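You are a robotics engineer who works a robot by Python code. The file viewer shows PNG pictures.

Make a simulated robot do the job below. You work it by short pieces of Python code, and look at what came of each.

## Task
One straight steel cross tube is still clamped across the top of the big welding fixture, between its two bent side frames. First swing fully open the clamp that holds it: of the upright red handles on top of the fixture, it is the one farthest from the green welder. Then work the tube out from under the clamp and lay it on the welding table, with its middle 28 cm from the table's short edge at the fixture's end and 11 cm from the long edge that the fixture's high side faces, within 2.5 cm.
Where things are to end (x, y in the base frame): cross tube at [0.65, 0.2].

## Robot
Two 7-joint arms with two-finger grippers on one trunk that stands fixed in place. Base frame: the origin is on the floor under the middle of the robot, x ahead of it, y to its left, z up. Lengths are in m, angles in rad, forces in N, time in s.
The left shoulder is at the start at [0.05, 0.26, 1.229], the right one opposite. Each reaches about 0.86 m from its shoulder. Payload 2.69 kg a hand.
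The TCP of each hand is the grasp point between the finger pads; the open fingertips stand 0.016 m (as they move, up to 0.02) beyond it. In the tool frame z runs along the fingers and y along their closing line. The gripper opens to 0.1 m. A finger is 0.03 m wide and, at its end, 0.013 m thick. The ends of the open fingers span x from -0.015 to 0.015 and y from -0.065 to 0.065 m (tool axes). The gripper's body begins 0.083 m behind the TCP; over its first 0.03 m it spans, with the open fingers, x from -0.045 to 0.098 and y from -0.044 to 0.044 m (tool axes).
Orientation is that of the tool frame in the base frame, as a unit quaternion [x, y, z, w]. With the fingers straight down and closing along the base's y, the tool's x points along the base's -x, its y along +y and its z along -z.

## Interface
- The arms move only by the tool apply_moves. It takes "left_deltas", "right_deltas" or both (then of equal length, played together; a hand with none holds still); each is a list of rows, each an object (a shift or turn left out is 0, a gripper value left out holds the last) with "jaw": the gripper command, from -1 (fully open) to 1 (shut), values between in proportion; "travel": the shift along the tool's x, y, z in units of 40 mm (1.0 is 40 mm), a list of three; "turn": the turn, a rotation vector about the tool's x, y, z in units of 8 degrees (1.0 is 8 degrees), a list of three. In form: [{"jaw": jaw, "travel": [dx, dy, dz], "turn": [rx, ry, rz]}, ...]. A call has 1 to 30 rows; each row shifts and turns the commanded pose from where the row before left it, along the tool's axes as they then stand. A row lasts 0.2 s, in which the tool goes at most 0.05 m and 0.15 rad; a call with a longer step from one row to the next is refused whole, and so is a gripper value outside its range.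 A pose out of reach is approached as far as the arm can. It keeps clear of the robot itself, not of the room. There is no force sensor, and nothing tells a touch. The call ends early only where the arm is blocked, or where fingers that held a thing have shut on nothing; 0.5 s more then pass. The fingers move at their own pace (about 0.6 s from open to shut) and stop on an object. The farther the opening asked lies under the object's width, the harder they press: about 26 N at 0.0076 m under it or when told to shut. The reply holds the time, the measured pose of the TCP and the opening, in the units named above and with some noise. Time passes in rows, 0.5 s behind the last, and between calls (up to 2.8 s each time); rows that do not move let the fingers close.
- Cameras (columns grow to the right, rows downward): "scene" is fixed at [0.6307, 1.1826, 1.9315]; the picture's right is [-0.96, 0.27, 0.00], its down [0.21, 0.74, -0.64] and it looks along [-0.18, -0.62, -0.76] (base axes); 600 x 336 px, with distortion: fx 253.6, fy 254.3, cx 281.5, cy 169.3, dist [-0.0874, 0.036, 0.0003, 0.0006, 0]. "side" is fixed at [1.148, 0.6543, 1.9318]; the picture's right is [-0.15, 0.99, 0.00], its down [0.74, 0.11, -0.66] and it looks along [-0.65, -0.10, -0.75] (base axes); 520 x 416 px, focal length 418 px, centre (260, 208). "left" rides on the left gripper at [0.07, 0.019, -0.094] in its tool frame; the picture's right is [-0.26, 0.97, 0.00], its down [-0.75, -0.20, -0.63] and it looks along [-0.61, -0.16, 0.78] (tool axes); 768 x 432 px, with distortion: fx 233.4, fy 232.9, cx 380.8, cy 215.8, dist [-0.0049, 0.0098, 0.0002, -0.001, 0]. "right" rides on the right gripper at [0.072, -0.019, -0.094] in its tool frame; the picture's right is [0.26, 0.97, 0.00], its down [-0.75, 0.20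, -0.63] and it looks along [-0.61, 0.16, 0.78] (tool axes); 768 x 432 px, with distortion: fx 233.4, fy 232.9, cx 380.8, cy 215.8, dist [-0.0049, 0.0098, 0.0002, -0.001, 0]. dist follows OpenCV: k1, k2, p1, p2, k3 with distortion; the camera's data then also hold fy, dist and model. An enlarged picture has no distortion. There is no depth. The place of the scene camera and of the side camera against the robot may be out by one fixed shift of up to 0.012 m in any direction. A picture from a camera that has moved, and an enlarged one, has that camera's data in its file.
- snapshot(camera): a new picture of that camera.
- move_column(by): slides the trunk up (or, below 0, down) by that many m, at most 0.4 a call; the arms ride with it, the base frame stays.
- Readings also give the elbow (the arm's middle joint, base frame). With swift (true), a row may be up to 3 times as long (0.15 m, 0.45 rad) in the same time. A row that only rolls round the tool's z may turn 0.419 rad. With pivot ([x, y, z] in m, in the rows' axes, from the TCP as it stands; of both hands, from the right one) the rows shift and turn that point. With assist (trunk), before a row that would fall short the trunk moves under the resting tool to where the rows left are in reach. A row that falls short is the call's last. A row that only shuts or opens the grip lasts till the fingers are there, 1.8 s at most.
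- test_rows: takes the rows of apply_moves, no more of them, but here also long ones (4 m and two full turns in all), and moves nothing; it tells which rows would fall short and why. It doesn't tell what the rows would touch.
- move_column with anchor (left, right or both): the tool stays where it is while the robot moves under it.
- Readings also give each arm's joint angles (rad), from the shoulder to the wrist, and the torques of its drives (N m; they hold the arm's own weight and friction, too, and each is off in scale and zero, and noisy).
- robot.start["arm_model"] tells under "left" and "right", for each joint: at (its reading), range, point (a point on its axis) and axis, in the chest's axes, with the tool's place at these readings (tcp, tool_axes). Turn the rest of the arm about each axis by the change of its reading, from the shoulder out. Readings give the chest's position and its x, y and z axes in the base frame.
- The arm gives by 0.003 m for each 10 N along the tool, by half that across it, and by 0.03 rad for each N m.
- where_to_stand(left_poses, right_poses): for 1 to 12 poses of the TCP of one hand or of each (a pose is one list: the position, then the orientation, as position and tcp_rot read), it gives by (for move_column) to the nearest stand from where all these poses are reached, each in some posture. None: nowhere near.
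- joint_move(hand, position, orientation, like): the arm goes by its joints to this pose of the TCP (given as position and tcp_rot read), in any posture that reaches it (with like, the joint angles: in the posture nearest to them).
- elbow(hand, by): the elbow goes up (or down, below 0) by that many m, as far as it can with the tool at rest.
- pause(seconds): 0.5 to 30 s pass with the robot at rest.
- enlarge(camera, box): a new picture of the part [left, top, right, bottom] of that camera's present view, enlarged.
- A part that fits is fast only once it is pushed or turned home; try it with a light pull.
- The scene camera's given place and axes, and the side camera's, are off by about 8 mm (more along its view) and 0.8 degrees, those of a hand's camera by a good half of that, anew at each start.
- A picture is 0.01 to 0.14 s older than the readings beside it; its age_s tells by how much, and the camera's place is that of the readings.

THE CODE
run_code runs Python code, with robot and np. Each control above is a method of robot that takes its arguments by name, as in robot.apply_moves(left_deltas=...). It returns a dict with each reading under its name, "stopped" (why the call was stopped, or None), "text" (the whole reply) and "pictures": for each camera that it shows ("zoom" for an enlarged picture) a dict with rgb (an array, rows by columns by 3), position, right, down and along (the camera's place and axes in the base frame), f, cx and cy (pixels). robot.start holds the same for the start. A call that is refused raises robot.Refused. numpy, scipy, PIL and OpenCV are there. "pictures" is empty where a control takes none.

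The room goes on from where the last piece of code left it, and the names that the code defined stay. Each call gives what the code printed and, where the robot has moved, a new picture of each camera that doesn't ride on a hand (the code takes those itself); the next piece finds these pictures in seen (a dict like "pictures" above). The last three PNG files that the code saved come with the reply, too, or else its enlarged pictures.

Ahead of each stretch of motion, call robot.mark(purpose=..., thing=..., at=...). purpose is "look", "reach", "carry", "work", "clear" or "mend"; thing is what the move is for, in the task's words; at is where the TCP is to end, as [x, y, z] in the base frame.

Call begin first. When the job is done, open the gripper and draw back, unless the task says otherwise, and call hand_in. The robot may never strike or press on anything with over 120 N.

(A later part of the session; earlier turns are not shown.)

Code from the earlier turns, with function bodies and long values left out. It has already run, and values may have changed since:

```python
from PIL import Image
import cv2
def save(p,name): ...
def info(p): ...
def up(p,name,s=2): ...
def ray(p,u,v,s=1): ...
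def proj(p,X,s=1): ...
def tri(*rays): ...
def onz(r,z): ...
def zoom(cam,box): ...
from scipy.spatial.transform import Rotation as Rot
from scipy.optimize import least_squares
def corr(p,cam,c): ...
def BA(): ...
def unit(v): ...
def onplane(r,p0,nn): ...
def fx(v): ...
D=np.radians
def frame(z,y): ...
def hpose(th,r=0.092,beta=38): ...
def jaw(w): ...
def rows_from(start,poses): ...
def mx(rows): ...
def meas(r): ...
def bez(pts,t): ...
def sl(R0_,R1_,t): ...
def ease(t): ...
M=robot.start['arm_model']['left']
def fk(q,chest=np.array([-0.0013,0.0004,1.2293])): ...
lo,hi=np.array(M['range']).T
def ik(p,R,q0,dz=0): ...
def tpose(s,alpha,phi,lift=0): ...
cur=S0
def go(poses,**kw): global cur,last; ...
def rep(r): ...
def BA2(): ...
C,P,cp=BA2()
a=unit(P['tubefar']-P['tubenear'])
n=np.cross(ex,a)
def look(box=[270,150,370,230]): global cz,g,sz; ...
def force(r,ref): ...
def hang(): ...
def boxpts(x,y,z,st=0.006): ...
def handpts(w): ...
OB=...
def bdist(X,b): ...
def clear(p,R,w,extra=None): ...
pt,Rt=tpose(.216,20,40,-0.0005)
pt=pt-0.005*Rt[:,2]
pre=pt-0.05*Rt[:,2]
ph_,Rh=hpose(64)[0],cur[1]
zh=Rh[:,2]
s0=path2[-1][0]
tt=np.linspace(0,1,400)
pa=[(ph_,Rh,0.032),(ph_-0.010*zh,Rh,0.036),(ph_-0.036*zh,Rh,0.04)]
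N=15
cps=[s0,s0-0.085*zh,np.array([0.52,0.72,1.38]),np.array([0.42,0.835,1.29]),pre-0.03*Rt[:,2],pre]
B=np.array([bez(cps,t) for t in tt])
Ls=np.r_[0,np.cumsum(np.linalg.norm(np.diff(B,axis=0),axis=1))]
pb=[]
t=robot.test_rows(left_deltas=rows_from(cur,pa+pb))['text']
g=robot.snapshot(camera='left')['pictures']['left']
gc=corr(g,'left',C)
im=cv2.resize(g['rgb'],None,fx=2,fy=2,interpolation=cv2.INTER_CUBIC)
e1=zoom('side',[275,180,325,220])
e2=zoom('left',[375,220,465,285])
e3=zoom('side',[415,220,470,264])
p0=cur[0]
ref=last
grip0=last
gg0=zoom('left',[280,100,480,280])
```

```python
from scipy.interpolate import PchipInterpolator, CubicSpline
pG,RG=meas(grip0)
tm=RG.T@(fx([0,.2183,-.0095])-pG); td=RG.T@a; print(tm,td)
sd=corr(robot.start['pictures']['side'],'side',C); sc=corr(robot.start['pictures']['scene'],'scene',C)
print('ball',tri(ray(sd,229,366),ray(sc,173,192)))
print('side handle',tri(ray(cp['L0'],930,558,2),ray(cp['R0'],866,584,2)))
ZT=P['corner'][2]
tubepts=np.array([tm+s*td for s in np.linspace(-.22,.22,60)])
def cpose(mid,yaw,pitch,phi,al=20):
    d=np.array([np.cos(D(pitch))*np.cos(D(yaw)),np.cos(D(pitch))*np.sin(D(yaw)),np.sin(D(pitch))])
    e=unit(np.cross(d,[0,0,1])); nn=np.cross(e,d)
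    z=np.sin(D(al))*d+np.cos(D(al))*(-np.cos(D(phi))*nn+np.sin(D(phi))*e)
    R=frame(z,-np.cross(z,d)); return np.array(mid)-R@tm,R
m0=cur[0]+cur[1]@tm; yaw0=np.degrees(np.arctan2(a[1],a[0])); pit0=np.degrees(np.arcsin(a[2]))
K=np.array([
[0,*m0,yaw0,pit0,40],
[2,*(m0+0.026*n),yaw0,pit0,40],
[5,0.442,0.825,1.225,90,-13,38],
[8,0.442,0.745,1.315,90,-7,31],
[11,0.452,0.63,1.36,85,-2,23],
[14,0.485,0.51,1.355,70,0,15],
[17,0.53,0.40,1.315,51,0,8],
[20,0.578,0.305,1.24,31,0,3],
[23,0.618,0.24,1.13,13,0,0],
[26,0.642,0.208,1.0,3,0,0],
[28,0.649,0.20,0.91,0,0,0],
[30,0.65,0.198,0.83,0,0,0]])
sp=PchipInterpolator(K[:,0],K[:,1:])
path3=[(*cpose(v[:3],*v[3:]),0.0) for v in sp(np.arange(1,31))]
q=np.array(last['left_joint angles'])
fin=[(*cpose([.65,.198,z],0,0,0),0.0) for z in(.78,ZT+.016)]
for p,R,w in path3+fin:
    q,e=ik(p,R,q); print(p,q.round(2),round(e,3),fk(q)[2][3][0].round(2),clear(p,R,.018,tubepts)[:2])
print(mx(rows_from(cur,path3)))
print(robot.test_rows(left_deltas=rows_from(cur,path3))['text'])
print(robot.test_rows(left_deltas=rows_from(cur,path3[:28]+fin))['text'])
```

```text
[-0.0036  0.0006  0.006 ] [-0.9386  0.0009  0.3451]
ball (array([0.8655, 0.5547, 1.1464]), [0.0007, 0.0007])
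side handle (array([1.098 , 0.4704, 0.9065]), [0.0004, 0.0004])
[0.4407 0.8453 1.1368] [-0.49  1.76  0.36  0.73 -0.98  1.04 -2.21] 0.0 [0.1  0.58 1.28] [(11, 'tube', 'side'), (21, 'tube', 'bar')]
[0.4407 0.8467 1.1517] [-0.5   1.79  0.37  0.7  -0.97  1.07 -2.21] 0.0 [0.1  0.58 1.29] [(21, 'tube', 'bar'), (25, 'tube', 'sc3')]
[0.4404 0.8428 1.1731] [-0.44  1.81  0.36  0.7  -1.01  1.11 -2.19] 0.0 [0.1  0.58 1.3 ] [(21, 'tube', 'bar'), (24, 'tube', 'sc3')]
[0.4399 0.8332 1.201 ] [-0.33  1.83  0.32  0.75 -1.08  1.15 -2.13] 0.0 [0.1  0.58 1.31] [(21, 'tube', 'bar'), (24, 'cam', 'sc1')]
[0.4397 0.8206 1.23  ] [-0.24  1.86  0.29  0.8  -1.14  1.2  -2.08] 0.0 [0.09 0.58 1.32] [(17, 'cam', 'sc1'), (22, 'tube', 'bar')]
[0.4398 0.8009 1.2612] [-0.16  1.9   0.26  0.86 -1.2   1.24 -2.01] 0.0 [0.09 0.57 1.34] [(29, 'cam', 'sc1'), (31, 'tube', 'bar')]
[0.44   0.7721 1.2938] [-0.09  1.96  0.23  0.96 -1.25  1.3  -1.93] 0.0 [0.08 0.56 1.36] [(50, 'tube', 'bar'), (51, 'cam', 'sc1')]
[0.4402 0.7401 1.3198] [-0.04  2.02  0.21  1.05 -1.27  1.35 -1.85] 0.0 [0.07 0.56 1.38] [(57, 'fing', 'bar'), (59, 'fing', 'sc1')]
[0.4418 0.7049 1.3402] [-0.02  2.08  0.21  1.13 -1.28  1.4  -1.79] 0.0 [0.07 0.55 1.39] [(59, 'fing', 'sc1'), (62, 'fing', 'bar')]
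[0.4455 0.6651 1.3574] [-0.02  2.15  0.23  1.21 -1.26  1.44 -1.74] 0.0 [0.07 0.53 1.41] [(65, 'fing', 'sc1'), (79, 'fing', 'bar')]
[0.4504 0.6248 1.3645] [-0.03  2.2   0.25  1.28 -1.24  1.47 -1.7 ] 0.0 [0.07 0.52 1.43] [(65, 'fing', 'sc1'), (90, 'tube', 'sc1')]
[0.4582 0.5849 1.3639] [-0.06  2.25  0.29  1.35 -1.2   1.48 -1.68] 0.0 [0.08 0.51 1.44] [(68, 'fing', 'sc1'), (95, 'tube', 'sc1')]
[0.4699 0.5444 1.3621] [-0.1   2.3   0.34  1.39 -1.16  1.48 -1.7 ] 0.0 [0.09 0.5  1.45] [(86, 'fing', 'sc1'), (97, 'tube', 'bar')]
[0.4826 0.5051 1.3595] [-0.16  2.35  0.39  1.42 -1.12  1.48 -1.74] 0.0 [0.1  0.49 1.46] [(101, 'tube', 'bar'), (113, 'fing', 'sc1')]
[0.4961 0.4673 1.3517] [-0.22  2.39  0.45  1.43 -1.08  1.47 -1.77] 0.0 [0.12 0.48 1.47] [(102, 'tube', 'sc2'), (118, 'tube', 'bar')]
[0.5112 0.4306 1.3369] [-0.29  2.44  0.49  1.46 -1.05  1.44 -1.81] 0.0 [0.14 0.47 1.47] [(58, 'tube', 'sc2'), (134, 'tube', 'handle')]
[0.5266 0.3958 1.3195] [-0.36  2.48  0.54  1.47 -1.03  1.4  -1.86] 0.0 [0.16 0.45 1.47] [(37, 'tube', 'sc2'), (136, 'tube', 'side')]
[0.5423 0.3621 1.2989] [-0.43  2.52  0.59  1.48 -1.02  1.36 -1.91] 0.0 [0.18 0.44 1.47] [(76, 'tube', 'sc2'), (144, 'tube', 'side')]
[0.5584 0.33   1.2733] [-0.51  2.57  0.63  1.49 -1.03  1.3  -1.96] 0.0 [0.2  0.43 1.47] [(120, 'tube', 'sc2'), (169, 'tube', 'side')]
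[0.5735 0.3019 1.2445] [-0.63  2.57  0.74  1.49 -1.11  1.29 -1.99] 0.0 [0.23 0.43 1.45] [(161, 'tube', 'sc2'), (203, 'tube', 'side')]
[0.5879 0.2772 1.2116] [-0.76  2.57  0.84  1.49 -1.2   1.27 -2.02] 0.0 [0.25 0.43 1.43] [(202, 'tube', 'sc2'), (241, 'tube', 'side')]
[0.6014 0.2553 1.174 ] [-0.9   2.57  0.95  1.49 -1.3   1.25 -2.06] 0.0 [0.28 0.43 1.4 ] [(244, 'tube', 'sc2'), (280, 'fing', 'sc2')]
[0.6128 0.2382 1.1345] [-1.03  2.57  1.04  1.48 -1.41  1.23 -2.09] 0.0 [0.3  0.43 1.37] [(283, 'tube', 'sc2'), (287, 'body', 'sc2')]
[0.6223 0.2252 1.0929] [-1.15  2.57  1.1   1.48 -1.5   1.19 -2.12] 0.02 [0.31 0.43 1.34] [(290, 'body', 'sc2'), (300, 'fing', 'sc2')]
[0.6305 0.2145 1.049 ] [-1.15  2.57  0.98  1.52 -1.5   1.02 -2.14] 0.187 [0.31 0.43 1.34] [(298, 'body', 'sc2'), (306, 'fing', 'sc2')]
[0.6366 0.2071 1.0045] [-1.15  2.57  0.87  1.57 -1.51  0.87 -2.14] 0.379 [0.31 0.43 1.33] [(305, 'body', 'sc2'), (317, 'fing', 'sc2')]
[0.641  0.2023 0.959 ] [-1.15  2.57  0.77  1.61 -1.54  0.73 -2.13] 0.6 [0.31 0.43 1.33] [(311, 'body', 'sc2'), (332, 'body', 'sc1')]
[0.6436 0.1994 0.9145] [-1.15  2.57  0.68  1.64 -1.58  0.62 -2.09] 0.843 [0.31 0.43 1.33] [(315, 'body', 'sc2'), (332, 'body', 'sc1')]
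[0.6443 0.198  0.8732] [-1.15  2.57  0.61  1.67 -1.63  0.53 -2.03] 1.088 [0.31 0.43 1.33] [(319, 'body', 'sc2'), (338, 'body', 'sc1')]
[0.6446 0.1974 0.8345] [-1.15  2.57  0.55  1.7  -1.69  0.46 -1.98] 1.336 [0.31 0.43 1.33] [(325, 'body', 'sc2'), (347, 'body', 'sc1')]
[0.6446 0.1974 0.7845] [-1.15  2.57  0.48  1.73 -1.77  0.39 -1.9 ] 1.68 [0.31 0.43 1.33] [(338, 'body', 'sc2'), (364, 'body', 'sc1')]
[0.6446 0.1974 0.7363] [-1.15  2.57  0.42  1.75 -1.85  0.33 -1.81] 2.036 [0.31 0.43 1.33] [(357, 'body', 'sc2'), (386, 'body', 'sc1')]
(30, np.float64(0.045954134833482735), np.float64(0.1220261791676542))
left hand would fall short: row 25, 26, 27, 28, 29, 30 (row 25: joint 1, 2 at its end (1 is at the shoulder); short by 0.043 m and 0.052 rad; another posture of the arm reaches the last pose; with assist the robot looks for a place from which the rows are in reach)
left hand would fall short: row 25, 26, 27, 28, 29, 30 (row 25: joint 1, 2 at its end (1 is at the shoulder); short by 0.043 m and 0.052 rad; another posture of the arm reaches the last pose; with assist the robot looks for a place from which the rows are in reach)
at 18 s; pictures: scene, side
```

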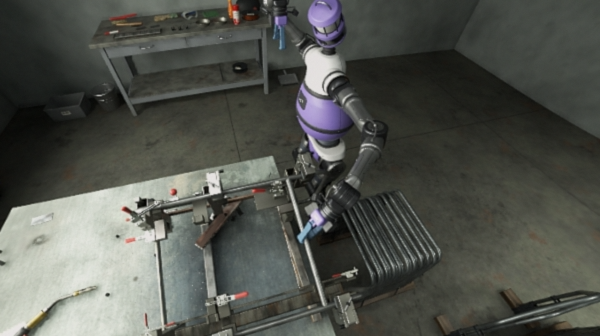

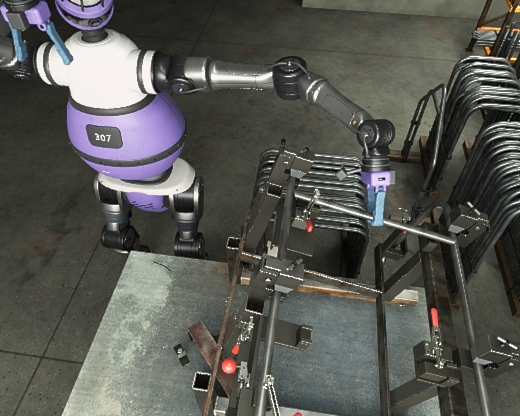

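```python
def ike(p,R,q0,ez):
    def f(q):
        pp,RR,pts=fk(q); return np.r_[(pp-p)*10,Rot.from_matrix(RR.T@R).as_rotvec()*3,0.02*(q-q0),3*(pts[3][0][2]-ez)]
    s=least_squares(f,np.clip(q0,lo+1e-3,hi-1e-3),bounds=(lo,hi)); return s.x
# side frame bend, in the plane a=-0.008
bend=np.array([onplane(ray(cp['L0'],u,v,2),fx([0,-.008,0]),a) for u,v in[(1200,262),(1212,200),(1195,150),(1150,124),(1050,118),(960,117),(935,150)]]); print(bend)
bend2=np.array([onplane(ray(cp['R0'],u,v,2),fx([0,-.008,0]),a) for u,v in[(1415,410),(1462,360),(1450,305),(1300,252),(1160,203),(1110,225),(1062,295)]]); print(bend2)
bd=np.concatenate([np.linspace(p,q,8) for p,q in zip(bend2[:-1],bend2[1:])])
def armclear(q):
    pts=fk(q)[2]; X=np.r_[np.linspace(pts[1][0],pts[3][0],20),np.linspace(pts[3][0],pts[5][0],20)]
    return round(min(np.linalg.norm(X[:,None]-bd[None],axis=2).min(),bdist(X,OB['sc1'])),3)
qc=np.array(last['left_joint angles']); print('now',armclear(qc))
for drop in(.06,.10):
    q=qc.copy()
    for d in np.linspace(0,drop,12): q=ike(*cur,q,1.274-d)
    print('drop',drop,q.round(2),fk(q)[2][3][0],armclear(q))
    for i,(p,R,w) in enumerate(path3+fin):
        q,e=ik(p,R,q)
        if i%2: print(p,q.round(2),round(e,3),fk(q)[2][3][0].round(2),armclear(q))
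```

```text
[[0.349  0.6229 1.1758]
 [0.3054 0.6213 1.1698]
 [0.2754 0.6155 1.1484]
 [0.2606 0.6052 1.111 ]
 [0.259  0.5784 1.0135]
 [0.2618 0.5412 0.8781]
 [0.3004 0.5267 0.8252]]
[[0.3417 0.6221 1.1729]
 [0.2974 0.6191 1.1619]
 [0.2656 0.6096 1.1272]
 [0.2628 0.5794 1.0172]
 [0.2628 0.536  0.8591]
 [0.3047 0.5247 0.8179]
 [0.4097 0.525  0.8195]]
now 0.103
drop 0.06 [-1.15  1.64  1.33  0.81 -1.35  1.13 -2.11] [0.088  0.5884 1.2417] 0.102
[0.4407 0.8467 1.1517] [-1.11  1.7   1.35  0.7  -1.37  1.2  -2.15] 0.0 [0.1  0.59 1.25] 0.107
[0.4399 0.8332 1.201 ] [-0.98  1.71  1.39  0.75 -1.53  1.31 -2.08] 0.0 [0.11 0.58 1.26] 0.117
[0.4398 0.8009 1.2612] [-0.84  1.74  1.43  0.86 -1.7   1.47 -1.98] 0.0 [0.11 0.58 1.28] 0.139
[0.4402 0.7401 1.3198] [-0.74  1.8   1.44  1.05 -1.83  1.67 -1.84] 0.0 [0.11 0.58 1.3 ] 0.155
[0.4455 0.6651 1.3574] [-0.7   1.88  1.44  1.21 -1.84  1.84 -1.73] 0.0 [0.13 0.57 1.32] 0.164
[0.4582 0.5849 1.3639] [-0.72  1.95  1.44  1.35 -1.76  1.93 -1.64] 0.0 [0.14 0.56 1.33] 0.168
[0.4826 0.5051 1.3595] [-0.77  2.06  1.45  1.42 -1.65  1.94 -1.65] 0.0 [0.17 0.54 1.35] 0.17
[0.5112 0.4306 1.3369] [-0.85  2.17  1.46  1.46 -1.56  1.89 -1.69] 0.0 [0.2  0.52 1.36] 0.166
[0.5423 0.3621 1.2989] [-0.95  2.28  1.46  1.48 -1.53  1.8  -1.78] 0.0 [0.24 0.5  1.36] 0.158
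[0.5735 0.3019 1.2445] [-1.06  2.38  1.44  1.49 -1.54  1.67 -1.89] 0.0 [0.27 0.47 1.35] 0.153
[0.6014 0.2553 1.174 ] [-1.15  2.47  1.36  1.49 -1.56  1.49 -2.02] 0.0 [0.3  0.45 1.34] 0.16
[0.6223 0.2252 1.0929] [-1.15  2.57  1.1   1.48 -1.5   1.19 -2.12] 0.02 [0.31 0.43 1.34] 0.181
[0.6366 0.2071 1.0045] [-1.15  2.57  0.87  1.57 -1.51  0.87 -2.14] 0.379 [0.31 0.43 1.33] 0.177
[0.6436 0.1994 0.9145] [-1.15  2.57  0.68  1.64 -1.58  0.62 -2.09] 0.843 [0.31 0.43 1.33] 0.175
[0.6446 0.1974 0.8345] [-1.15  2.57  0.55  1.7  -1.69  0.46 -1.98] 1.336 [0.31 0.43 1.33] 0.172
[0.6446 0.1974 0.7363] [-1.15  2.57  0.42  1.75 -1.85  0.33 -1.81] 2.036 [0.31 0.43 1.33] 0.17
drop 0.1 [-1.15  1.62  1.34  0.83 -1.36  1.12 -2.1 ] [0.0839 0.589  1.24  ] 0.103
[0.4407 0.8467 1.1517] [-1.11  1.7   1.36  0.7  -1.37  1.2  -2.15] 0.0 [0.1  0.59 1.25] 0.107
[0.4399 0.8332 1.201 ] [-0.98  1.71  1.4   0.75 -1.53  1.32 -2.08] 0.0 [0.11 0.58 1.26] 0.117
[0.4398 0.8009 1.2612] [-0.85  1.74  1.43  0.86 -1.7   1.47 -1.98] 0.0 [0.11 0.58 1.28] 0.139
[0.4402 0.7401 1.3198] [-0.75  1.8   1.44  1.05 -1.83  1.67 -1.84] 0.0 [0.11 0.58 1.3 ] 0.155
[0.4455 0.6651 1.3574] [-0.71  1.87  1.45  1.21 -1.84  1.84 -1.73] 0.0 [0.13 0.57 1.32] 0.163
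[0.4582 0.5849 1.3639] [-0.72  1.95  1.45  1.35 -1.76  1.93 -1.65] 0.0 [0.14 0.56 1.33] 0.168
[0.4826 0.5051 1.3595] [-0.77  2.06  1.45  1.42 -1.65  1.94 -1.65] 0.0 [0.17 0.54 1.35] 0.17
[0.5112 0.4306 1.3369] [-0.85  2.17  1.46  1.46 -1.56  1.89 -1.69] 0.0 [0.2  0.52 1.36] 0.166
[0.5423 0.3621 1.2989] [-0.95  2.28  1.46  1.48 -1.53  1.8  -1.78] 0.0 [0.24 0.5  1.36] 0.158
[0.5735 0.3019 1.2445] [-1.06  2.38  1.45  1.49 -1.54  1.67 -1.89] 0.0 [0.27 0.47 1.35] 0.153
[0.6014 0.2553 1.174 ] [-1.15  2.47  1.36  1.49 -1.56  1.49 -2.02] 0.0 [0.3  0.45 1.34] 0.16
[0.6223 0.2252 1.0929] [-1.15  2.57  1.1   1.48 -1.5   1.19 -2.12] 0.02 [0.31 0.43 1.34] 0.181
[0.6366 0.2071 1.0045] [-1.15  2.57  0.87  1.57 -1.51  0.87 -2.14] 0.379 [0.31 0.43 1.33] 0.177
[0.6436 0.1994 0.9145] [-1.15  2.57  0.68  1.64 -1.58  0.62 -2.09] 0.843 [0.31 0.43 1.33] 0.175
[0.6446 0.1974 0.8345] [-1.15  2.57  0.55  1.7  -1.69  0.46 -1.98] 1.336 [0.31 0.43 1.33] 0.172
[0.6446 0.1974 0.7363] [-1.15  2.57  0.42  1.75 -1.85  0.33 -1.81] 2.036 [0.31 0.43 1.33] 0.17
at 18 s; pictures: none, as the robot has not moved
```

```python
import time
AX=np.array([unit(x) for x in M['axis']]); PT=np.array(M['point']); AT=np.array(M['at']); TC=np.array(M['tcp']); TA=Rot.from_matrix(np.array(M['tool_axes']).T).as_matrix()
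KX=[np.array([[0,-k[2],k[1]],[k[2],0,-k[0]],[-k[1],k[0],0]]) for k in AX]; KK=[k@k for k in KX]; I3=np.eye(3); CH=np.array([-0.0005,0.0008,1.23])
def ffk(q):
    R=I3;t=CH; Ps=np.zeros((7,3));As=np.zeros((7,3)); d=q-AT; s=np.sin(d);c=1-np.cos(d)
    for i in range(7):
        Ri=I3+s[i]*KX[i]+c[i]*KK[i]; Ps[i]=R@PT[i]+t; As[i]=R@AX[i]; R=R@Ri; t=Ps[i]-R@PT[i]
    return R@TC+t,R@TA,Ps,As
def step(q,p,R,it=5):
    for _ in range(it):
        pp,RR,Ps,As=ffk(q); E=R@RR.T
        e=np.r_[p-pp,0.15*np.array([E[2,1]-E[1,2],E[0,2]-E[2,0],E[1,0]-E[0,1]])]
        if np.linalg.norm(e)<3e-4: break
        J=np.r_[np.cross(As,pp-Ps).T,0.3*As.T]
        dq=J.T@np.linalg.solve(J@J.T+1e-5*np.eye(6),e)
        bad=((q+dq>hi)|(q+dq<lo))
        if bad.any():
            J[:,bad]=0; dq=J.T@np.linalg.solve(J@J.T+1e-4*np.eye(6),e)
        q=np.clip(q+dq*min(1,0.08/np.abs(dq).max()),lo,hi)
    return q,np.linalg.norm(e),Ps
def mk(K):
    K=np.array(K); sp=PchipInterpolator(K[:,0],K[:,1:]); return [(*cpose(v[:3],*v[3:]),0.0) for v in sp(np.arange(1,K[-1,0]+1))]
def sim(path,q,show=False):
    me=0
    for p,R,w in path:
        q,e,Ps=step(q,p,R,12); me=max(me,e)
        if show: print(p,q.round(2),round(e,4),Ps[3].round(3),armclear(q),clear(p,R,.018,tubepts)[:2])
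    return q,me
for ph in(40,55,70):
    print(ph)
    pth=mk([[0,*m0,yaw0,pit0,40],[2,*(m0+0.026*n),yaw0,pit0,40+(ph-40)*.25],[5,0.442,0.84,1.20,90,-15,40+(ph-40)*.8],[8,0.442,0.83,1.28,90,-15,ph],[11,0.442,0.76,1.33,90,-12,ph]])
    sim(pth,qc,True)
```

```text
40
[0.4407 0.8448 1.1381] [-0.47  1.76  0.35  0.74 -1.    1.04 -2.2 ] 0.0 [0.097 0.584 1.282] 0.106 [(12, 'tube', 'side'), (21, 'tube', 'bar')]
[0.4407 0.8467 1.1517] [-0.48  1.78  0.36  0.71 -0.98  1.07 -2.21] 0.0 [0.101 0.582 1.289] 0.11 [(21, 'tube', 'bar'), (25, 'tube', 'sc3')]
[0.4404 0.8446 1.1672] [-0.44  1.8   0.36  0.71 -1.    1.1  -2.19] 0.0 [0.101 0.581 1.295] 0.115 [(21, 'tube', 'bar'), (24, 'tube', 'sc3')]
[0.4399 0.8401 1.185 ] [-0.38  1.81  0.34  0.72 -1.04  1.12 -2.16] 0.0 [0.098 0.58  1.3  ] 0.121 [(22, 'tube', 'bar'), (24, 'tube', 'sc3')]
[0.4396 0.8357 1.2051] [-0.34  1.83  0.34  0.72 -1.06  1.16 -2.14] 0.0 [0.098 0.578 1.309] 0.13 [(22, 'tube', 'bar'), (23, 'tube', 'sc3')]
[0.4396 0.8329 1.2308] [-0.35  1.87  0.35  0.69 -1.04  1.2  -2.14] 0.0 [0.103 0.574 1.322] 0.143 [(23, 'tube', 'bar'), (24, 'tube', 'sc3')]
[0.4396 0.8302 1.26  ] [-0.38  1.93  0.38  0.62 -1.    1.25 -2.16] 0.0 [0.113 0.567 1.337] 0.159 [(42, 'tube', 'bar'), (42, 'tube', 'sc3')]
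[0.4396 0.8257 1.2851] [-0.4   1.98  0.4   0.56 -0.97  1.3  -2.16] 0.0 [0.121 0.561 1.349] 0.172 [(63, 'cam', 'sc1'), (63, 'tube', 'bar')]
[0.4396 0.8124 1.3045] [-0.32  1.99  0.37  0.63 -1.02  1.31 -2.1 ] 0.0 [0.111 0.56  1.358] 0.183 [(77, 'cam', 'sc1'), (77, 'tube', 'bar')]
[0.4396 0.7873 1.3214] [-0.15  1.98  0.3   0.81 -1.13  1.31 -1.98] 0.0 [0.088 0.562 1.361] 0.194 [(84, 'cam', 'sc1'), (84, 'tube', 'bar')]
[0.4396 0.7555 1.3348] [ 0.01  1.97  0.23  0.99 -1.23  1.31 -1.85] 0.0001 [0.067 0.563 1.362] 0.201 [(73, 'fing', 'bar'), (78, 'fing', 'sc1')]
55
[0.4406 0.8448 1.138 ] [-0.4   1.72  0.34  0.77 -1.05  1.03 -2.18] 0.0002 [0.089 0.586 1.275] 0.109 [(12, 'tube', 'side'), (21, 'tube', 'bar')]
[0.4404 0.8466 1.1515] [-0.35  1.71  0.35  0.78 -1.08  1.03 -2.16] 0.0002 [0.085 0.587 1.273] 0.115 [(21, 'tube', 'bar'), (25, 'tube', 'sc3')]
[0.44   0.8445 1.1669] [-0.2   1.66  0.34  0.83 -1.2   1.05 -2.11] 0.0 [0.076 0.589 1.263] 0.119 [(21, 'tube', 'bar'), (24, 'tube', 'sc3')]
[0.4393 0.84   1.1845] [-0.03  1.58  0.37  0.9  -1.4   1.1  -2.03] 0.0002 [0.068 0.591 1.241] 0.123 [(22, 'tube', 'bar'), (24, 'tube', 'sc3')]
[0.4389 0.8356 1.2045] [ 0.04  1.54  0.44  0.94 -1.51  1.15 -1.99] 0.0 [0.068 0.591 1.23 ] 0.126 [(19, 'cam', 'sc1'), (22, 'tube', 'bar')]
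[0.4388 0.8327 1.2301] [ 0.05  1.57  0.45  0.94 -1.5   1.16 -1.96] 0.0 [0.067 0.591 1.24 ] 0.136 [(22, 'cam', 'sc1'), (23, 'tube', 'bar')]
[0.4387 0.83   1.2593] [ 0.04  1.63  0.44  0.93 -1.45  1.16 -1.95] 0.0 [0.066 0.59  1.26 ] 0.15 [(29, 'cam', 'sc1'), (42, 'tube', 'bar')]
[0.4387 0.8255 1.2843] [ 0.02  1.69  0.44  0.91 -1.4   1.17 -1.93] 0.0 [0.067 0.588 1.278] 0.163 [(46, 'cam', 'sc1'), (63, 'tube', 'bar')]
[0.4387 0.8122 1.3038] [ 0.06  1.7   0.45  0.96 -1.44  1.2  -1.88] 0.0 [0.064 0.587 1.281] 0.171 [(60, 'cam', 'sc1'), (77, 'tube', 'bar')]
[0.4387 0.7871 1.3206] [ 0.17  1.66  0.45  1.08 -1.57  1.26 -1.78] 0.0 [0.061 0.589 1.271] 0.174 [(67, 'cam', 'sc1'), (84, 'body', 'sc1')]
[0.4387 0.7553 1.3341] [ 0.25  1.61  0.47  1.23 -1.7   1.34 -1.68] 0.0 [0.061 0.59  1.256] 0.173 [(69, 'cam', 'sc1'), (70, 'fing', 'bar')]
70
[0.4405 0.8448 1.1379] [-0.34  1.69  0.34  0.8  -1.1   1.02 -2.15] 0.0 [0.083 0.588 1.267] 0.111 [(12, 'tube', 'side'), (21, 'tube', 'bar')]
[0.4402 0.8466 1.1513] [-0.2   1.63  0.34  0.84 -1.22  1.02 -2.11] 0.0 [0.073 0.59  1.251] 0.118 [(21, 'tube', 'bar'), (25, 'tube', 'sc3')]
[0.4396 0.8444 1.1666] [-0.04  1.48  0.49  0.93 -1.5   1.08 -2.03] 0.0 [0.066 0.59  1.209] 0.122 [(21, 'tube', 'bar'), (24, 'tube', 'sc3')]
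[0.4387 0.8399 1.184 ] [-0.03  1.37  0.68  1.03 -1.66  1.1  -1.98] 0.0 [0.063 0.587 1.177] 0.123 [(22, 'tube', 'bar'), (24, 'tube', 'sc3')]
[0.4383 0.8354 1.2038] [-0.03  1.33  0.77  1.1  -1.72  1.09 -1.93] 0.0001 [0.062 0.585 1.164] 0.124 [(16, 'cam', 'sc1'), (22, 'tube', 'bar')]
[0.4381 0.8325 1.2293] [-0.02  1.34  0.8   1.12 -1.73  1.09 -1.89] 0.0 [0.062 0.585 1.167] 0.128 [(9, 'cam', 'sc1'), (23, 'tube', 'bar')]
[0.438  0.8297 1.2584] [-0.01  1.37  0.81  1.13 -1.73  1.09 -1.85] 0.0 [0.063 0.587 1.177] 0.135 [(17, 'cam', 'sc1'), (42, 'tube', 'bar')]
[0.438  0.8253 1.2834] [ 0.    1.41  0.81  1.13 -1.72  1.1  -1.82] 0.0 [0.063 0.589 1.19 ] 0.143 [(30, 'cam', 'sc1'), (62, 'body', 'sc1')]
[0.438  0.8119 1.3029] [ 0.    1.42  0.83  1.18 -1.74  1.13 -1.77] 0.0 [0.063 0.589 1.195] 0.148 [(44, 'cam', 'sc1'), (66, 'body', 'sc1')]
[0.438  0.7869 1.3197] [ 0.    1.4   0.87  1.29 -1.81  1.18 -1.68] 0.0002 [0.062 0.589 1.19 ] 0.151 [(51, 'cam', 'sc1'), (64, 'body', 'sc1')]
[0.438  0.7551 1.3332] [-0.    1.38  0.9   1.42 -1.88  1.22 -1.59] 0.0 [0.062 0.588 1.184] 0.151 [(52, 'cam', 'sc1'), (62, 'body', 'sc1')]
at 18 s; pictures: none, as the robot has not moved
```

```python
def Kof(ph,ph2,ph3,zt=1.34,pit=-15):
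    return [[0,*m0,yaw0,pit0,40],[2,*(m0+0.028*n),yaw0,pit0,40+(ph-40)*.25],
    [5,0.444,0.852,1.22,90,-15,40+(ph-40)*.75],[7,0.446,0.825,1.29,90,pit,ph],[9,0.452,0.755,zt-.005,88,pit*.8,ph],
    [12,0.468,0.625,zt+.005,80,pit*.4,(ph+ph2)/2],[15,0.495,0.495,zt,64,0,ph2],[18,0.535,0.38,zt-.04,44,0,(ph2+ph3)/2],
    [21,0.58,0.29,1.215,25,0,ph3],[24,0.62,0.232,1.10,10,0,ph3*.55],[27,0.643,0.205,0.965,2,0,ph3*.2],[30,0.65,0.198,0.845,0,0,0]]
for prm in [(60,55,30),(65,60,35),(70,65,35),(75,70,40),(70,55,30),(80,70,40)]:
    pth=mk(Kof(*prm)); q,me=sim(pth+fin,qc)
    print(prm,q.round(2),round(me,4),mx(rows_from(cur,pth)),robot.test_rows(left_deltas=rows_from(cur,pth[:29]+fin[-1:]))['text'][:170])
sim(mk(Kof(70,65,35))+fin,qc,True)
```

```text
(60, 55, 30) [-1.14  2.55  0.42  1.76 -1.87  0.33 -1.8 ] 0.2073 (30, np.float64(0.04802070194391917), np.float64(0.14607219963142729)) left hand would fall short: row 26, 27, 28, 29, 30 (row 26: joint 1, 2 at its end (1 is at the shoulder); short by 0.02 m and 0.035 rad; another posture of the arm reache
(65, 60, 35) [-1.11  2.56  0.39  1.78 -1.87  0.32 -1.79] 0.2147 (30, np.float64(0.04801907690155677), np.float64(0.14607219963142729)) left hand would fall short: row 26, 27, 28, 29, 30 (row 26: joint 1, 2 at its end (1 is at the shoulder); short by 0.014 m and 0.017 rad; another posture of the arm reach
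(70, 65, 35) [-1.12  2.55  0.4   1.78 -1.87  0.32 -1.8 ] 0.2137 (30, np.float64(0.04801907690155677), np.float64(0.15680103722024122)) left hand would fall short: row 26, 27, 28, 29, 30 (row 26: joint 1, 2 at its end (1 is at the shoulder); short by 0.016 m and 0.035 rad; another posture of the arm reach
(75, 70, 40) [-1.14  2.56  0.41  1.76 -1.87  0.33 -1.8 ] 0.2066 (30, np.float64(0.048014546846040125), np.float64(0.15680103722024105)) left hand would fall short: row 26, 27, 28, 29, 30 (row 26: joint 1, 2 at its end (1 is at the shoulder); short by 0.011 m and 0.017 rad; another posture of the arm reach
(70, 55, 30) [-1.14  2.55  0.42  1.76 -1.87  0.33 -1.8 ] 0.2075 (30, np.float64(0.04802070194391917), np.float64(0.14233509986194975)) left hand would fall short: row 26, 27, 28, 29, 30 (row 26: joint 1, 2 at its end (1 is at the shoulder); short by 0.02 m and 0.035 rad; another posture of the arm reache
(80, 70, 40) [-1.15  2.56  0.42  1.76 -1.87  0.33 -1.8 ] 0.2051 (30, np.float64(0.048014546846040125), np.float64(0.15415711807456717)) left hand would fall short: row 26, 27, 28, 29, 30 (row 26: joint 1, 2 at its end (1 is at the shoulder); short by 0.011 m and 0.017 rad; another posture of the arm reach
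[0.4405 0.8446 1.138 ] [-0.34  1.69  0.33  0.8  -1.11  1.02 -2.15] 0.0 [0.082 0.588 1.266] 0.111 [(12, 'tube', 'side'), (21, 'tube', 'bar')]
[0.4402 0.8471 1.1532] [-0.21  1.63  0.35  0.84 -1.21  1.02 -2.12] 0.0002 [0.074 0.59  1.253] 0.118 [(21, 'tube', 'bar'), (25, 'tube', 'sc3')]
[0.4401 0.8474 1.1727] [-0.06  1.54  0.42  0.89 -1.41  1.06 -2.06] 0.0002 [0.068 0.591 1.227] 0.124 [(21, 'tube', 'bar'), (25, 'tube', 'sc3')]
[0.4401 0.8474 1.1967] [ 0.    1.47  0.55  0.94 -1.55  1.09 -2.01] 0.0 [0.067 0.59  1.207] 0.129 [(20, 'tube', 'bar'), (25, 'tube', 'sc3')]
[0.4403 0.8474 1.2239] [ 0.02  1.45  0.62  0.97 -1.6   1.08 -1.97] 0.0 [0.066 0.59  1.201] 0.134 [(21, 'tube', 'bar'), (26, 'cam', 'sc1')]
[0.4409 0.8387 1.2589] [ 0.04  1.42  0.71  1.05 -1.66  1.09 -1.9 ] 0.0001 [0.066 0.589 1.195] 0.139 [(27, 'cam', 'sc1'), (43, 'tube', 'bar')]
[0.442  0.8203 1.2934] [ 0.05  1.42  0.76  1.13 -1.72  1.11 -1.8 ] 0.0001 [0.066 0.589 1.196] 0.143 [(38, 'cam', 'sc1'), (64, 'body', 'sc1')]
[0.4444 0.79   1.3212] [ 0.05  1.43  0.8   1.24 -1.77  1.16 -1.7 ] 0.0003 [0.065 0.59  1.199] 0.15 [(54, 'cam', 'sc1'), (69, 'body', 'sc1')]
[0.4478 0.7503 1.3382] [ 0.05  1.41  0.83  1.39 -1.83  1.21 -1.61] 0.0 [0.065 0.589 1.194] 0.15 [(56, 'cam', 'sc1'), (66, 'body', 'sc1')]
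[0.452  0.7091 1.3433] [ 0.04  1.39  0.84  1.53 -1.87  1.24 -1.54] 0.0 [0.065 0.588 1.186] 0.144 [(51, 'cam', 'sc1'), (59, 'fing', 'bar')]
[0.4572 0.6648 1.3467] [ 0.03  1.39  0.83  1.65 -1.87  1.27 -1.48] 0.0 [0.064 0.588 1.185] 0.139 [(51, 'cam', 'sc1'), (52, 'body', 'sc1')]
[0.4633 0.6206 1.3478] [ 0.02  1.4   0.81  1.75 -1.86  1.27 -1.44] 0.0003 [0.064 0.588 1.189] 0.136 [(46, 'fing', 'sc1'), (49, 'body', 'sc1')]
[0.4705 0.5769 1.347 ] [ 0.02  1.42  0.78  1.84 -1.83  1.25 -1.41] 0.0001 [0.064 0.589 1.195] 0.137 [(48, 'fing', 'sc1'), (51, 'body', 'sc1')]
[0.4793 0.5334 1.3451] [ 0.01  1.45  0.74  1.9  -1.79  1.19 -1.41] 0.0 [0.064 0.59  1.205] 0.14 [(54, 'body', 'sc1'), (66, 'fing', 'sc1')]
[0.4892 0.4918 1.3424] [-0.01  1.52  0.69  1.94 -1.71  1.11 -1.42] 0.0 [0.065 0.591 1.225] 0.145 [(71, 'body', 'sc1'), (92, 'fing', 'sc1')]
[0.501  0.4519 1.335 ] [-0.05  1.63  0.64  1.93 -1.58  1.03 -1.46] 0.0 [0.067 0.589 1.261] 0.151 [(66, 'tube', 'sc2'), (96, 'body', 'sc1')]
[0.5147 0.4137 1.3208] [-0.13  1.78  0.61  1.9  -1.42  0.95 -1.55] 0.0 [0.076 0.581 1.307] 0.16 [(32, 'tube', 'sc2'), (118, 'body', 'sc1')]
[0.529  0.3784 1.3033] [-0.25  1.92  0.63  1.86 -1.27  0.89 -1.68] 0.0 [0.095 0.567 1.345] 0.168 [(65, 'tube', 'sc2'), (141, 'body', 'sc1')]
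[0.5438 0.3458 1.2807] [-0.37  2.03  0.66  1.83 -1.17  0.85 -1.8 ] 0.0 [0.121 0.552 1.37 ] 0.172 [(110, 'tube', 'sc2'), (162, 'body', 'sc1')]
[0.5593 0.3156 1.2513] [-0.5   2.12  0.7   1.78 -1.1   0.82 -1.93] 0.0 [0.152 0.535 1.384] 0.174 [(151, 'tube', 'sc2'), (182, 'body', 'sc1')]
[0.5742 0.2896 1.219 ] [-0.62  2.22  0.74  1.74 -1.06  0.8  -2.03] 0.0 [0.184 0.516 1.392] 0.176 [(191, 'tube', 'sc2'), (203, 'body', 'sc1')]
[0.5888 0.267  1.1841] [-0.73  2.31  0.76  1.68 -1.04  0.79 -2.13] 0.0 [0.217 0.494 1.394] 0.178 [(228, 'tube', 'sc2'), (229, 'body', 'sc1')]
[0.6029 0.2472 1.1453] [-0.84  2.41  0.77  1.62 -1.05  0.78 -2.21] 0.0003 [0.249 0.471 1.39 ] 0.182 [(248, 'body', 'sc2'), (256, 'body', 'sc1')]
[0.6145 0.232  1.1044] [-0.93  2.5   0.77  1.57 -1.08  0.76 -2.26] 0.0001 [0.277 0.447 1.381] 0.186 [(256, 'body', 'sc2'), (273, 'body', 'sc1')]
[0.624  0.2203 1.0605] [-1.05  2.55  0.81  1.52 -1.19  0.76 -2.26] 0.0 [0.302 0.432 1.358] 0.183 [(264, 'body', 'sc2'), (284, 'fing', 'sc2')]
[0.6322 0.2108 1.0141] [-1.12  2.55  0.81  1.55 -1.32  0.72 -2.22] 0.0207 [0.31  0.432 1.341] 0.176 [(276, 'body', 'sc2'), (296, 'body', 'sc1')]
[0.6376 0.2048 0.9695] [-1.12  2.55  0.73  1.61 -1.41  0.64 -2.18] 0.0504 [0.31  0.433 1.34 ] 0.175 [(288, 'body', 'sc2'), (306, 'body', 'sc1')]
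[0.641  0.2012 0.9279] [-1.12  2.55  0.66  1.65 -1.5   0.57 -2.12] 0.0786 [0.309 0.434 1.339] 0.174 [(299, 'body', 'sc2'), (316, 'body', 'sc1')]
[0.6436 0.1985 0.8878] [-1.12  2.55  0.6   1.69 -1.59  0.52 -2.06] 0.1068 [0.309 0.435 1.338] 0.173 [(311, 'body', 'sc2'), (330, 'body', 'sc1')]
[0.6446 0.1974 0.8495] [-1.12  2.55  0.55  1.72 -1.67  0.47 -1.99] 0.1337 [0.309 0.435 1.337] 0.172 [(322, 'body', 'sc2'), (344, 'body', 'sc1')]
[0.6446 0.1974 0.7845] [-1.12  2.55  0.45  1.76 -1.78  0.37 -1.88] 0.1781 [0.309 0.437 1.336] 0.17 [(338, 'body', 'sc2'), (364, 'body', 'sc1')]
[0.6446 0.1974 0.7363] [-1.12  2.55  0.4   1.78 -1.87  0.32 -1.8 ] 0.2137 [0.308 0.438 1.335] 0.169 [(357, 'body', 'sc2'), (386, 'body', 'sc1')]
at 18 s; pictures: scene, side
```

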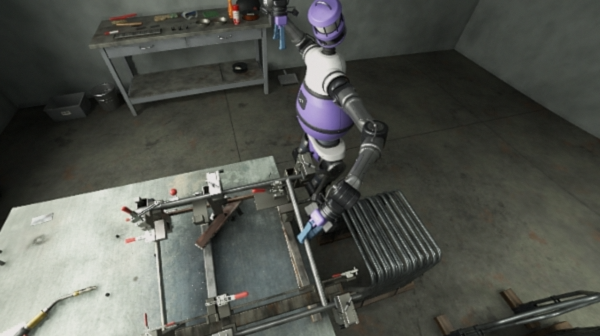

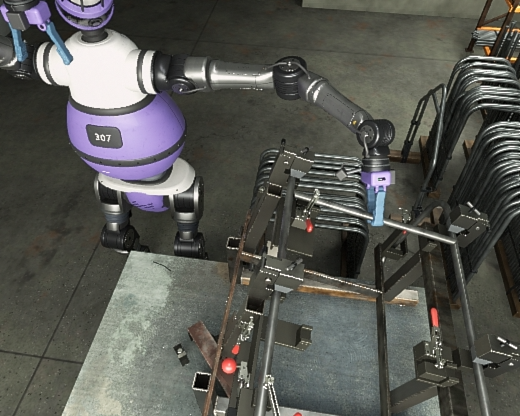

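```python
OB['wall']=((-.13,.7),(-.07,.01),(-.6,-.03)); OB['leg']=((-.195,-.1),(-.02,.004),(-.4,0)); OB['posts']=((-.045,.7),(-.108,0),(-.6,-.295)); OB['ball']=((.4,.44),(-.09,-.04),(-.08,-.03))
def rclear(p,R):
    X=p+np.r_[tubepts,handpts(.018)['body'][::5],handpts(.018)['cam'][::5]]@R.T
    rh=np.linalg.norm(np.maximum(0,np.maximum(np.array([.2,-.06,1.39])-X,X-np.array([.36,.085,1.7]))),axis=1).min()
    tk=np.linalg.norm(np.maximum(0,np.maximum(np.array([-.2,-.2,.6])-X,X-np.array([.2,.2,1.35]))),axis=1).min()
    return round(rh,3),round(tk,3)
def Kof2(ph,ph2,ph3,x1,y15,y18,y21,zt=1.34):
    return [[0,*m0,yaw0,pit0,40],[2,*(m0+0.028*n),yaw0,pit0,40+(ph-40)*.2],
    [5,0.444,0.848,1.22,90,-14,40+(ph-40)*.7],[7,0.446,0.82,1.29,90,-12,ph],[9,0.452,0.75,zt-.005,90,-9,ph],
    [12,0.46,0.615,zt+.005,(90*2+y15)/3,-4,(ph+ph2)/2],[15,0.46+(x1-.46)*.3,0.48,zt-.005,y15,0,ph2],[18,x1,0.355,zt-.06,y18,0,(ph2+ph3)/2],
    [21,x1+.03,0.28,1.17,y21,0,ph3],[24,x1*.45+.65*.55,0.235,1.05,y21*.45,0,ph3*.55],[27,0.632,0.207,0.935,y21*.1,0,ph3*.2],[30,0.65,0.198,0.83,0,0,0]]
for prm in [(50,50,35,.48,70,50,30),(55,55,35,.48,70,50,30),(60,60,40,.48,70,50,30),(60,60,40,.47,80,60,35),(65,65,40,.48,70,50,30),(70,70,45,.48,72,52,32),(60,50,20,.47,80,60,35),(50,35,10,.46,80,60,35),(40,30,10,.45,80,60,35)]:
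    pth=mk(Kof2(*prm)); q,me=sim(pth+fin,qc)
    print(prm,q.round(2),round(me,4),np.round(mx(rows_from(cur,pth)),3),robot.test_rows(left_deltas=rows_from(cur,pth[:29]+fin[-1:]))['text'][:170])
pth=mk(Kof2(60,60,40,.48,70,50,30)); sim(pth+fin,qc,True); print([rclear(p,R) for p,R,w in pth[14:]])
```

```text
(50, 50, 35, 0.48, 70, 50, 30) [-1.11  2.54  0.39  1.8  -1.88  0.32 -1.8 ] 0.219 [30.     0.049  0.141] left hand would fall short: row 26, 27, 28, 29, 30 (row 26: joint 1, 2 at its end (1 is at the shoulder); short by 0.012 m and 0.017 rad; another posture of the arm reach
(55, 55, 35, 0.48, 70, 50, 30) [-1.15  2.56  0.42  1.75 -1.87  0.33 -1.8 ] 0.204 [30.     0.049  0.141] left hand would fall short: row 26, 27, 28, 29, 30 (row 26: joint 1, 2 at its end (1 is at the shoulder); short by 0.013 m and 0.017 rad; another posture of the arm reach
(60, 60, 40, 0.48, 70, 50, 30) [-1.1   2.54  0.39  1.8  -1.88  0.32 -1.8 ] 0.2202 [30.     0.049  0.151] left hand would fall short: row 26, 27, 28, 29, 30 (row 26: joint 1, 2 at its end (1 is at the shoulder); short by 0.01 m and 0.017 rad; another posture of the arm reache
(60, 60, 40, 0.47, 80, 60, 35) [-1.11  2.52  0.4   1.8  -1.89  0.33 -1.8 ] 0.2202 [30.     0.05   0.163] left hand would fall short: row 26, 27, 28, 29, 30 (row 26: joint 1, 2 at its end (1 is at the shoulder); short by 0.009 m and 0.017 rad; another posture of the arm reach
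(65, 65, 40, 0.48, 70, 50, 30) [-1.11  2.53  0.4   1.8  -1.89  0.32 -1.8 ] 0.2194 [30.     0.049  0.151] left hand would fall short: row 26, 27, 28, 29, 30 (row 26: joint 1, 2 at its end (1 is at the shoulder); short by 0.01 m and 0.017 rad; another posture of the arm reache
(70, 70, 45, 0.48, 72, 52, 32) [-1.12  2.5   0.41  1.8  -1.9   0.34 -1.81] 0.2203 [30.     0.049  0.166] left hand would fall short: row 26, 27, 28, 29, 30 (row 26: joint 1, 2 at its end (1 is at the shoulder); short by 0.008 m and 0.017 rad; another posture of the arm reach
(60, 50, 20, 0.47, 80, 60, 35) [-1.07  2.56  0.36  1.81 -1.87  0.3  -1.78] 0.2247 [30.     0.05   0.179] left hand would fall short: row 26, 27, 28, 29, 30 (row 26: joint 1, 2 at its end (1 is at the shoulder); short by 0.024 m and 0.052 rad; another posture of the arm reach
(50, 35, 10, 0.46, 80, 60, 35) [-1.11  2.56  0.39  1.78 -1.87  0.31 -1.79] 0.215 [30.     0.051  0.173] left hand would fall short: row 26, 27, 28, 29, 30 (row 26: joint 1, 2 at its end (1 is at the shoulder); short by 0.033 m and 0.052 rad; another posture of the arm reach
(40, 30, 10, 0.45, 80, 60, 35) [-1.1   2.56  0.38  1.79 -1.87  0.31 -1.79] 0.2172 [30.     0.052  0.166] left hand would fall short: row 26, 27, 28, 29, 30 (row 26: joint 1, 2 at its end (1 is at the shoulder); short by 0.032 m and 0.052 rad; another posture of the arm reach
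[0.4406 0.8449 1.1381] [-0.4   1.72  0.34  0.77 -1.05  1.03 -2.18] 0.0002 [0.089 0.586 1.275] 0.109 [(13, 'tube', 'side'), (21, 'tube', 'bar')]
[0.4404 0.8471 1.1534] [-0.34  1.71  0.35  0.78 -1.08  1.04 -2.16] 0.0003 [0.085 0.587 1.274] 0.116 [(21, 'tube', 'bar'), (25, 'tube', 'sc3')]
[0.4404 0.8467 1.1729] [-0.22  1.68  0.34  0.81 -1.18  1.05 -2.12] 0.0001 [0.077 0.588 1.267] 0.122 [(21, 'tube', 'bar'), (25, 'tube', 'sc3')]
[0.4405 0.8455 1.197 ] [-0.08  1.63  0.36  0.86 -1.31  1.07 -2.06] 0.0 [0.07  0.59  1.256] 0.129 [(20, 'tube', 'bar'), (25, 'tube', 'sc3')]
[0.4407 0.8435 1.2243] [ 0.02  1.6   0.4   0.9  -1.41  1.09 -2.02] 0.0002 [0.068 0.59  1.249] 0.136 [(20, 'tube', 'bar'), (26, 'tube', 'sc3')]
[0.4413 0.8338 1.2594] [ 0.12  1.56  0.46  0.97 -1.55  1.14 -1.94] 0.0 [0.067 0.591 1.238] 0.144 [(27, 'cam', 'sc1'), (38, 'tube', 'bar')]
[0.4424 0.8153 1.2938] [ 0.17  1.55  0.52  1.06 -1.66  1.18 -1.85] 0.0 [0.066 0.591 1.235] 0.152 [(41, 'cam', 'sc1'), (62, 'tube', 'bar')]
[0.4451 0.7849 1.3215] [ 0.19  1.55  0.56  1.18 -1.73  1.24 -1.75] 0.0 [0.066 0.591 1.236] 0.159 [(56, 'cam', 'sc1'), (75, 'body', 'sc1')]
[0.4484 0.7451 1.3386] [ 0.21  1.52  0.59  1.34 -1.83  1.3  -1.63] 0.0 [0.067 0.591 1.229] 0.158 [(59, 'cam', 'sc1'), (66, 'fing', 'bar')]
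[0.4512 0.7027 1.3437] [ 0.22  1.48  0.62  1.5  -1.89  1.36 -1.53] 0.0 [0.069 0.591 1.217] 0.15 [(56, 'fing', 'bar'), (57, 'cam', 'sc1')]
[0.4537 0.6564 1.347 ] [ 0.22  1.46  0.62  1.64 -1.91  1.4  -1.46] 0.0 [0.07  0.59  1.211] 0.146 [(55, 'fing', 'sc1'), (58, 'body', 'sc1')]
[0.4559 0.6102 1.3481] [ 0.22  1.46  0.62  1.77 -1.9   1.41 -1.39] 0.0 [0.071 0.59  1.21 ] 0.147 [(49, 'fing', 'sc1'), (61, 'body', 'sc1')]
[0.4575 0.565  1.3466] [ 0.21  1.47  0.6   1.88 -1.88  1.41 -1.34] 0.0 [0.07  0.59  1.212] 0.154 [(54, 'fing', 'sc1'), (63, 'body', 'sc1')]
[0.4589 0.5199 1.3429] [ 0.21  1.49  0.58  1.98 -1.85  1.38 -1.29] 0.0003 [0.069 0.591 1.217] 0.163 [(71, 'body', 'sc1'), (78, 'fing', 'sc1')]
[0.4608 0.4761 1.3377] [ 0.2   1.52  0.55  2.05 -1.8   1.31 -1.25] 0.0 [0.067 0.591 1.229] 0.172 [(79, 'tube', 'bar'), (92, 'body', 'sc1')]
[0.464  0.432  1.3265] [ 0.17  1.6   0.51  2.1  -1.71  1.22 -1.24] 0.0 [0.063 0.59  1.253] 0.182 [(97, 'tube', 'bar'), (106, 'tube', 'sc2')]
[0.4685 0.3889 1.307 ] [ 0.1   1.72  0.47  2.13 -1.6   1.1  -1.26] 0.0 [0.061 0.586 1.29 ] 0.191 [(74, 'tube', 'sc2'), (124, 'tube', 'side')]
[0.4742 0.3528 1.2833] [ 0.    1.83  0.47  2.14 -1.51  0.98 -1.33] 0.0 [0.067 0.578 1.323] 0.195 [(81, 'tube', 'sc2'), (115, 'tube', 'wall')]
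[0.4817 0.3242 1.2526] [-0.12  1.9   0.48  2.15 -1.45  0.86 -1.42] 0.0003 [0.081 0.57  1.342] 0.192 [(107, 'tube', 'sc2'), (113, 'tube', 'wall')]
[0.4917 0.2997 1.2137] [-0.26  1.97  0.49  2.14 -1.42  0.74 -1.52] 0.0 [0.102 0.561 1.358] 0.184 [(132, 'tube', 'wall'), (140, 'tube', 'sc2')]
[0.5041 0.2794 1.1738] [-0.42  2.06  0.52  2.11 -1.39  0.64 -1.64] 0.0 [0.133 0.547 1.372] 0.176 [(161, 'tube', 'wall'), (170, 'tube', 'sc2')]
[0.5222 0.2622 1.1346] [-0.59  2.18  0.57  2.03 -1.34  0.59 -1.77] 0.0 [0.174 0.526 1.384] 0.171 [(186, 'body', 'sc1'), (187, 'tube', 'wall')]
[0.5454 0.2474 1.0942] [-0.76  2.31  0.61  1.92 -1.3   0.57 -1.89] 0.0 [0.22  0.497 1.386] 0.171 [(202, 'body', 'wall'), (210, 'tube', 'wall')]
[0.568  0.2348 1.0544] [-0.9   2.43  0.64  1.8  -1.29  0.57 -1.98] 0.0 [0.26  0.468 1.378] 0.174 [(206, 'tube', 'posts'), (217, 'body', 'wall')]
[0.5902 0.2235 1.0154] [-1.02  2.54  0.67  1.68 -1.29  0.58 -2.07] 0.0 [0.295 0.438 1.362] 0.18 [(209, 'tube', 'posts'), (216, 'fing', 'posts')]
[0.6118 0.2135 0.9769] [-1.1   2.54  0.7   1.65 -1.39  0.59 -2.1 ] 0.0273 [0.305 0.438 1.343] 0.172 [(212, 'body', 'posts'), (212, 'fing', 'posts')]
[0.6266 0.2067 0.9395] [-1.1   2.54  0.65  1.68 -1.46  0.54 -2.1 ] 0.0634 [0.305 0.439 1.342] 0.171 [(205, 'body', 'posts'), (207, 'cam', 'posts')]
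[0.6353 0.2023 0.9034] [-1.1   2.54  0.6   1.7  -1.55  0.51 -2.06] 0.0946 [0.305 0.439 1.341] 0.17 [(201, 'body', 'posts'), (201, 'cam', 'posts')]
[0.6419 0.1988 0.8684] [-1.1   2.54  0.56  1.73 -1.63  0.47 -2.02] 0.124 [0.304 0.44  1.341] 0.169 [(195, 'cam', 'posts'), (198, 'body', 'posts')]
[0.6446 0.1974 0.8345] [-1.1   2.54  0.52  1.75 -1.7   0.44 -1.97] 0.1502 [0.304 0.44  1.34 ] 0.168 [(189, 'cam', 'posts'), (192, 'body', 'posts')]
[0.6446 0.1974 0.7845] [-1.1   2.54  0.45  1.78 -1.78  0.38 -1.89] 0.1847 [0.304 0.441 1.339] 0.167 [(176, 'cam', 'posts'), (178, 'fing', 'posts')]
[0.6446 0.1974 0.7363] [-1.1   2.54  0.39  1.8  -1.88  0.32 -1.8 ] 0.2202 [0.304 0.442 1.338] 0.166 [(163, 'cam', 'posts'), (166, 'body', 'posts')]
[(np.float64(0.198), np.float64(0.204)), (np.float64(0.167), np.float64(0.176)), (np.float64(0.149), np.float64(0.154)), (np.float64(0.149), np.float64(0.138)), (np.float64(0.167), np.float64(0.127)), (np.float64(0.199), np.float64(0.12)), (np.float64(0.208), np.float64(0.119)), (np.float64(0.207), np.float64(0.127)), (np.float64(0.2), np.float64(0.142)), (np.float64(0.207), np.float64(0.16)), (np.float64(0.225), np.float64(0.178)), (np.float64(0.253), np.float64(0.198)), (np.float64(0.283), np.float64(0.212)), (np.float64(0.314), np.float64(0.221)), (np.float64(0.345), np.float64(0.227)), (np.float64(0.376), np.float64(0.23))]
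at 18 s; pictures: scene, side
```

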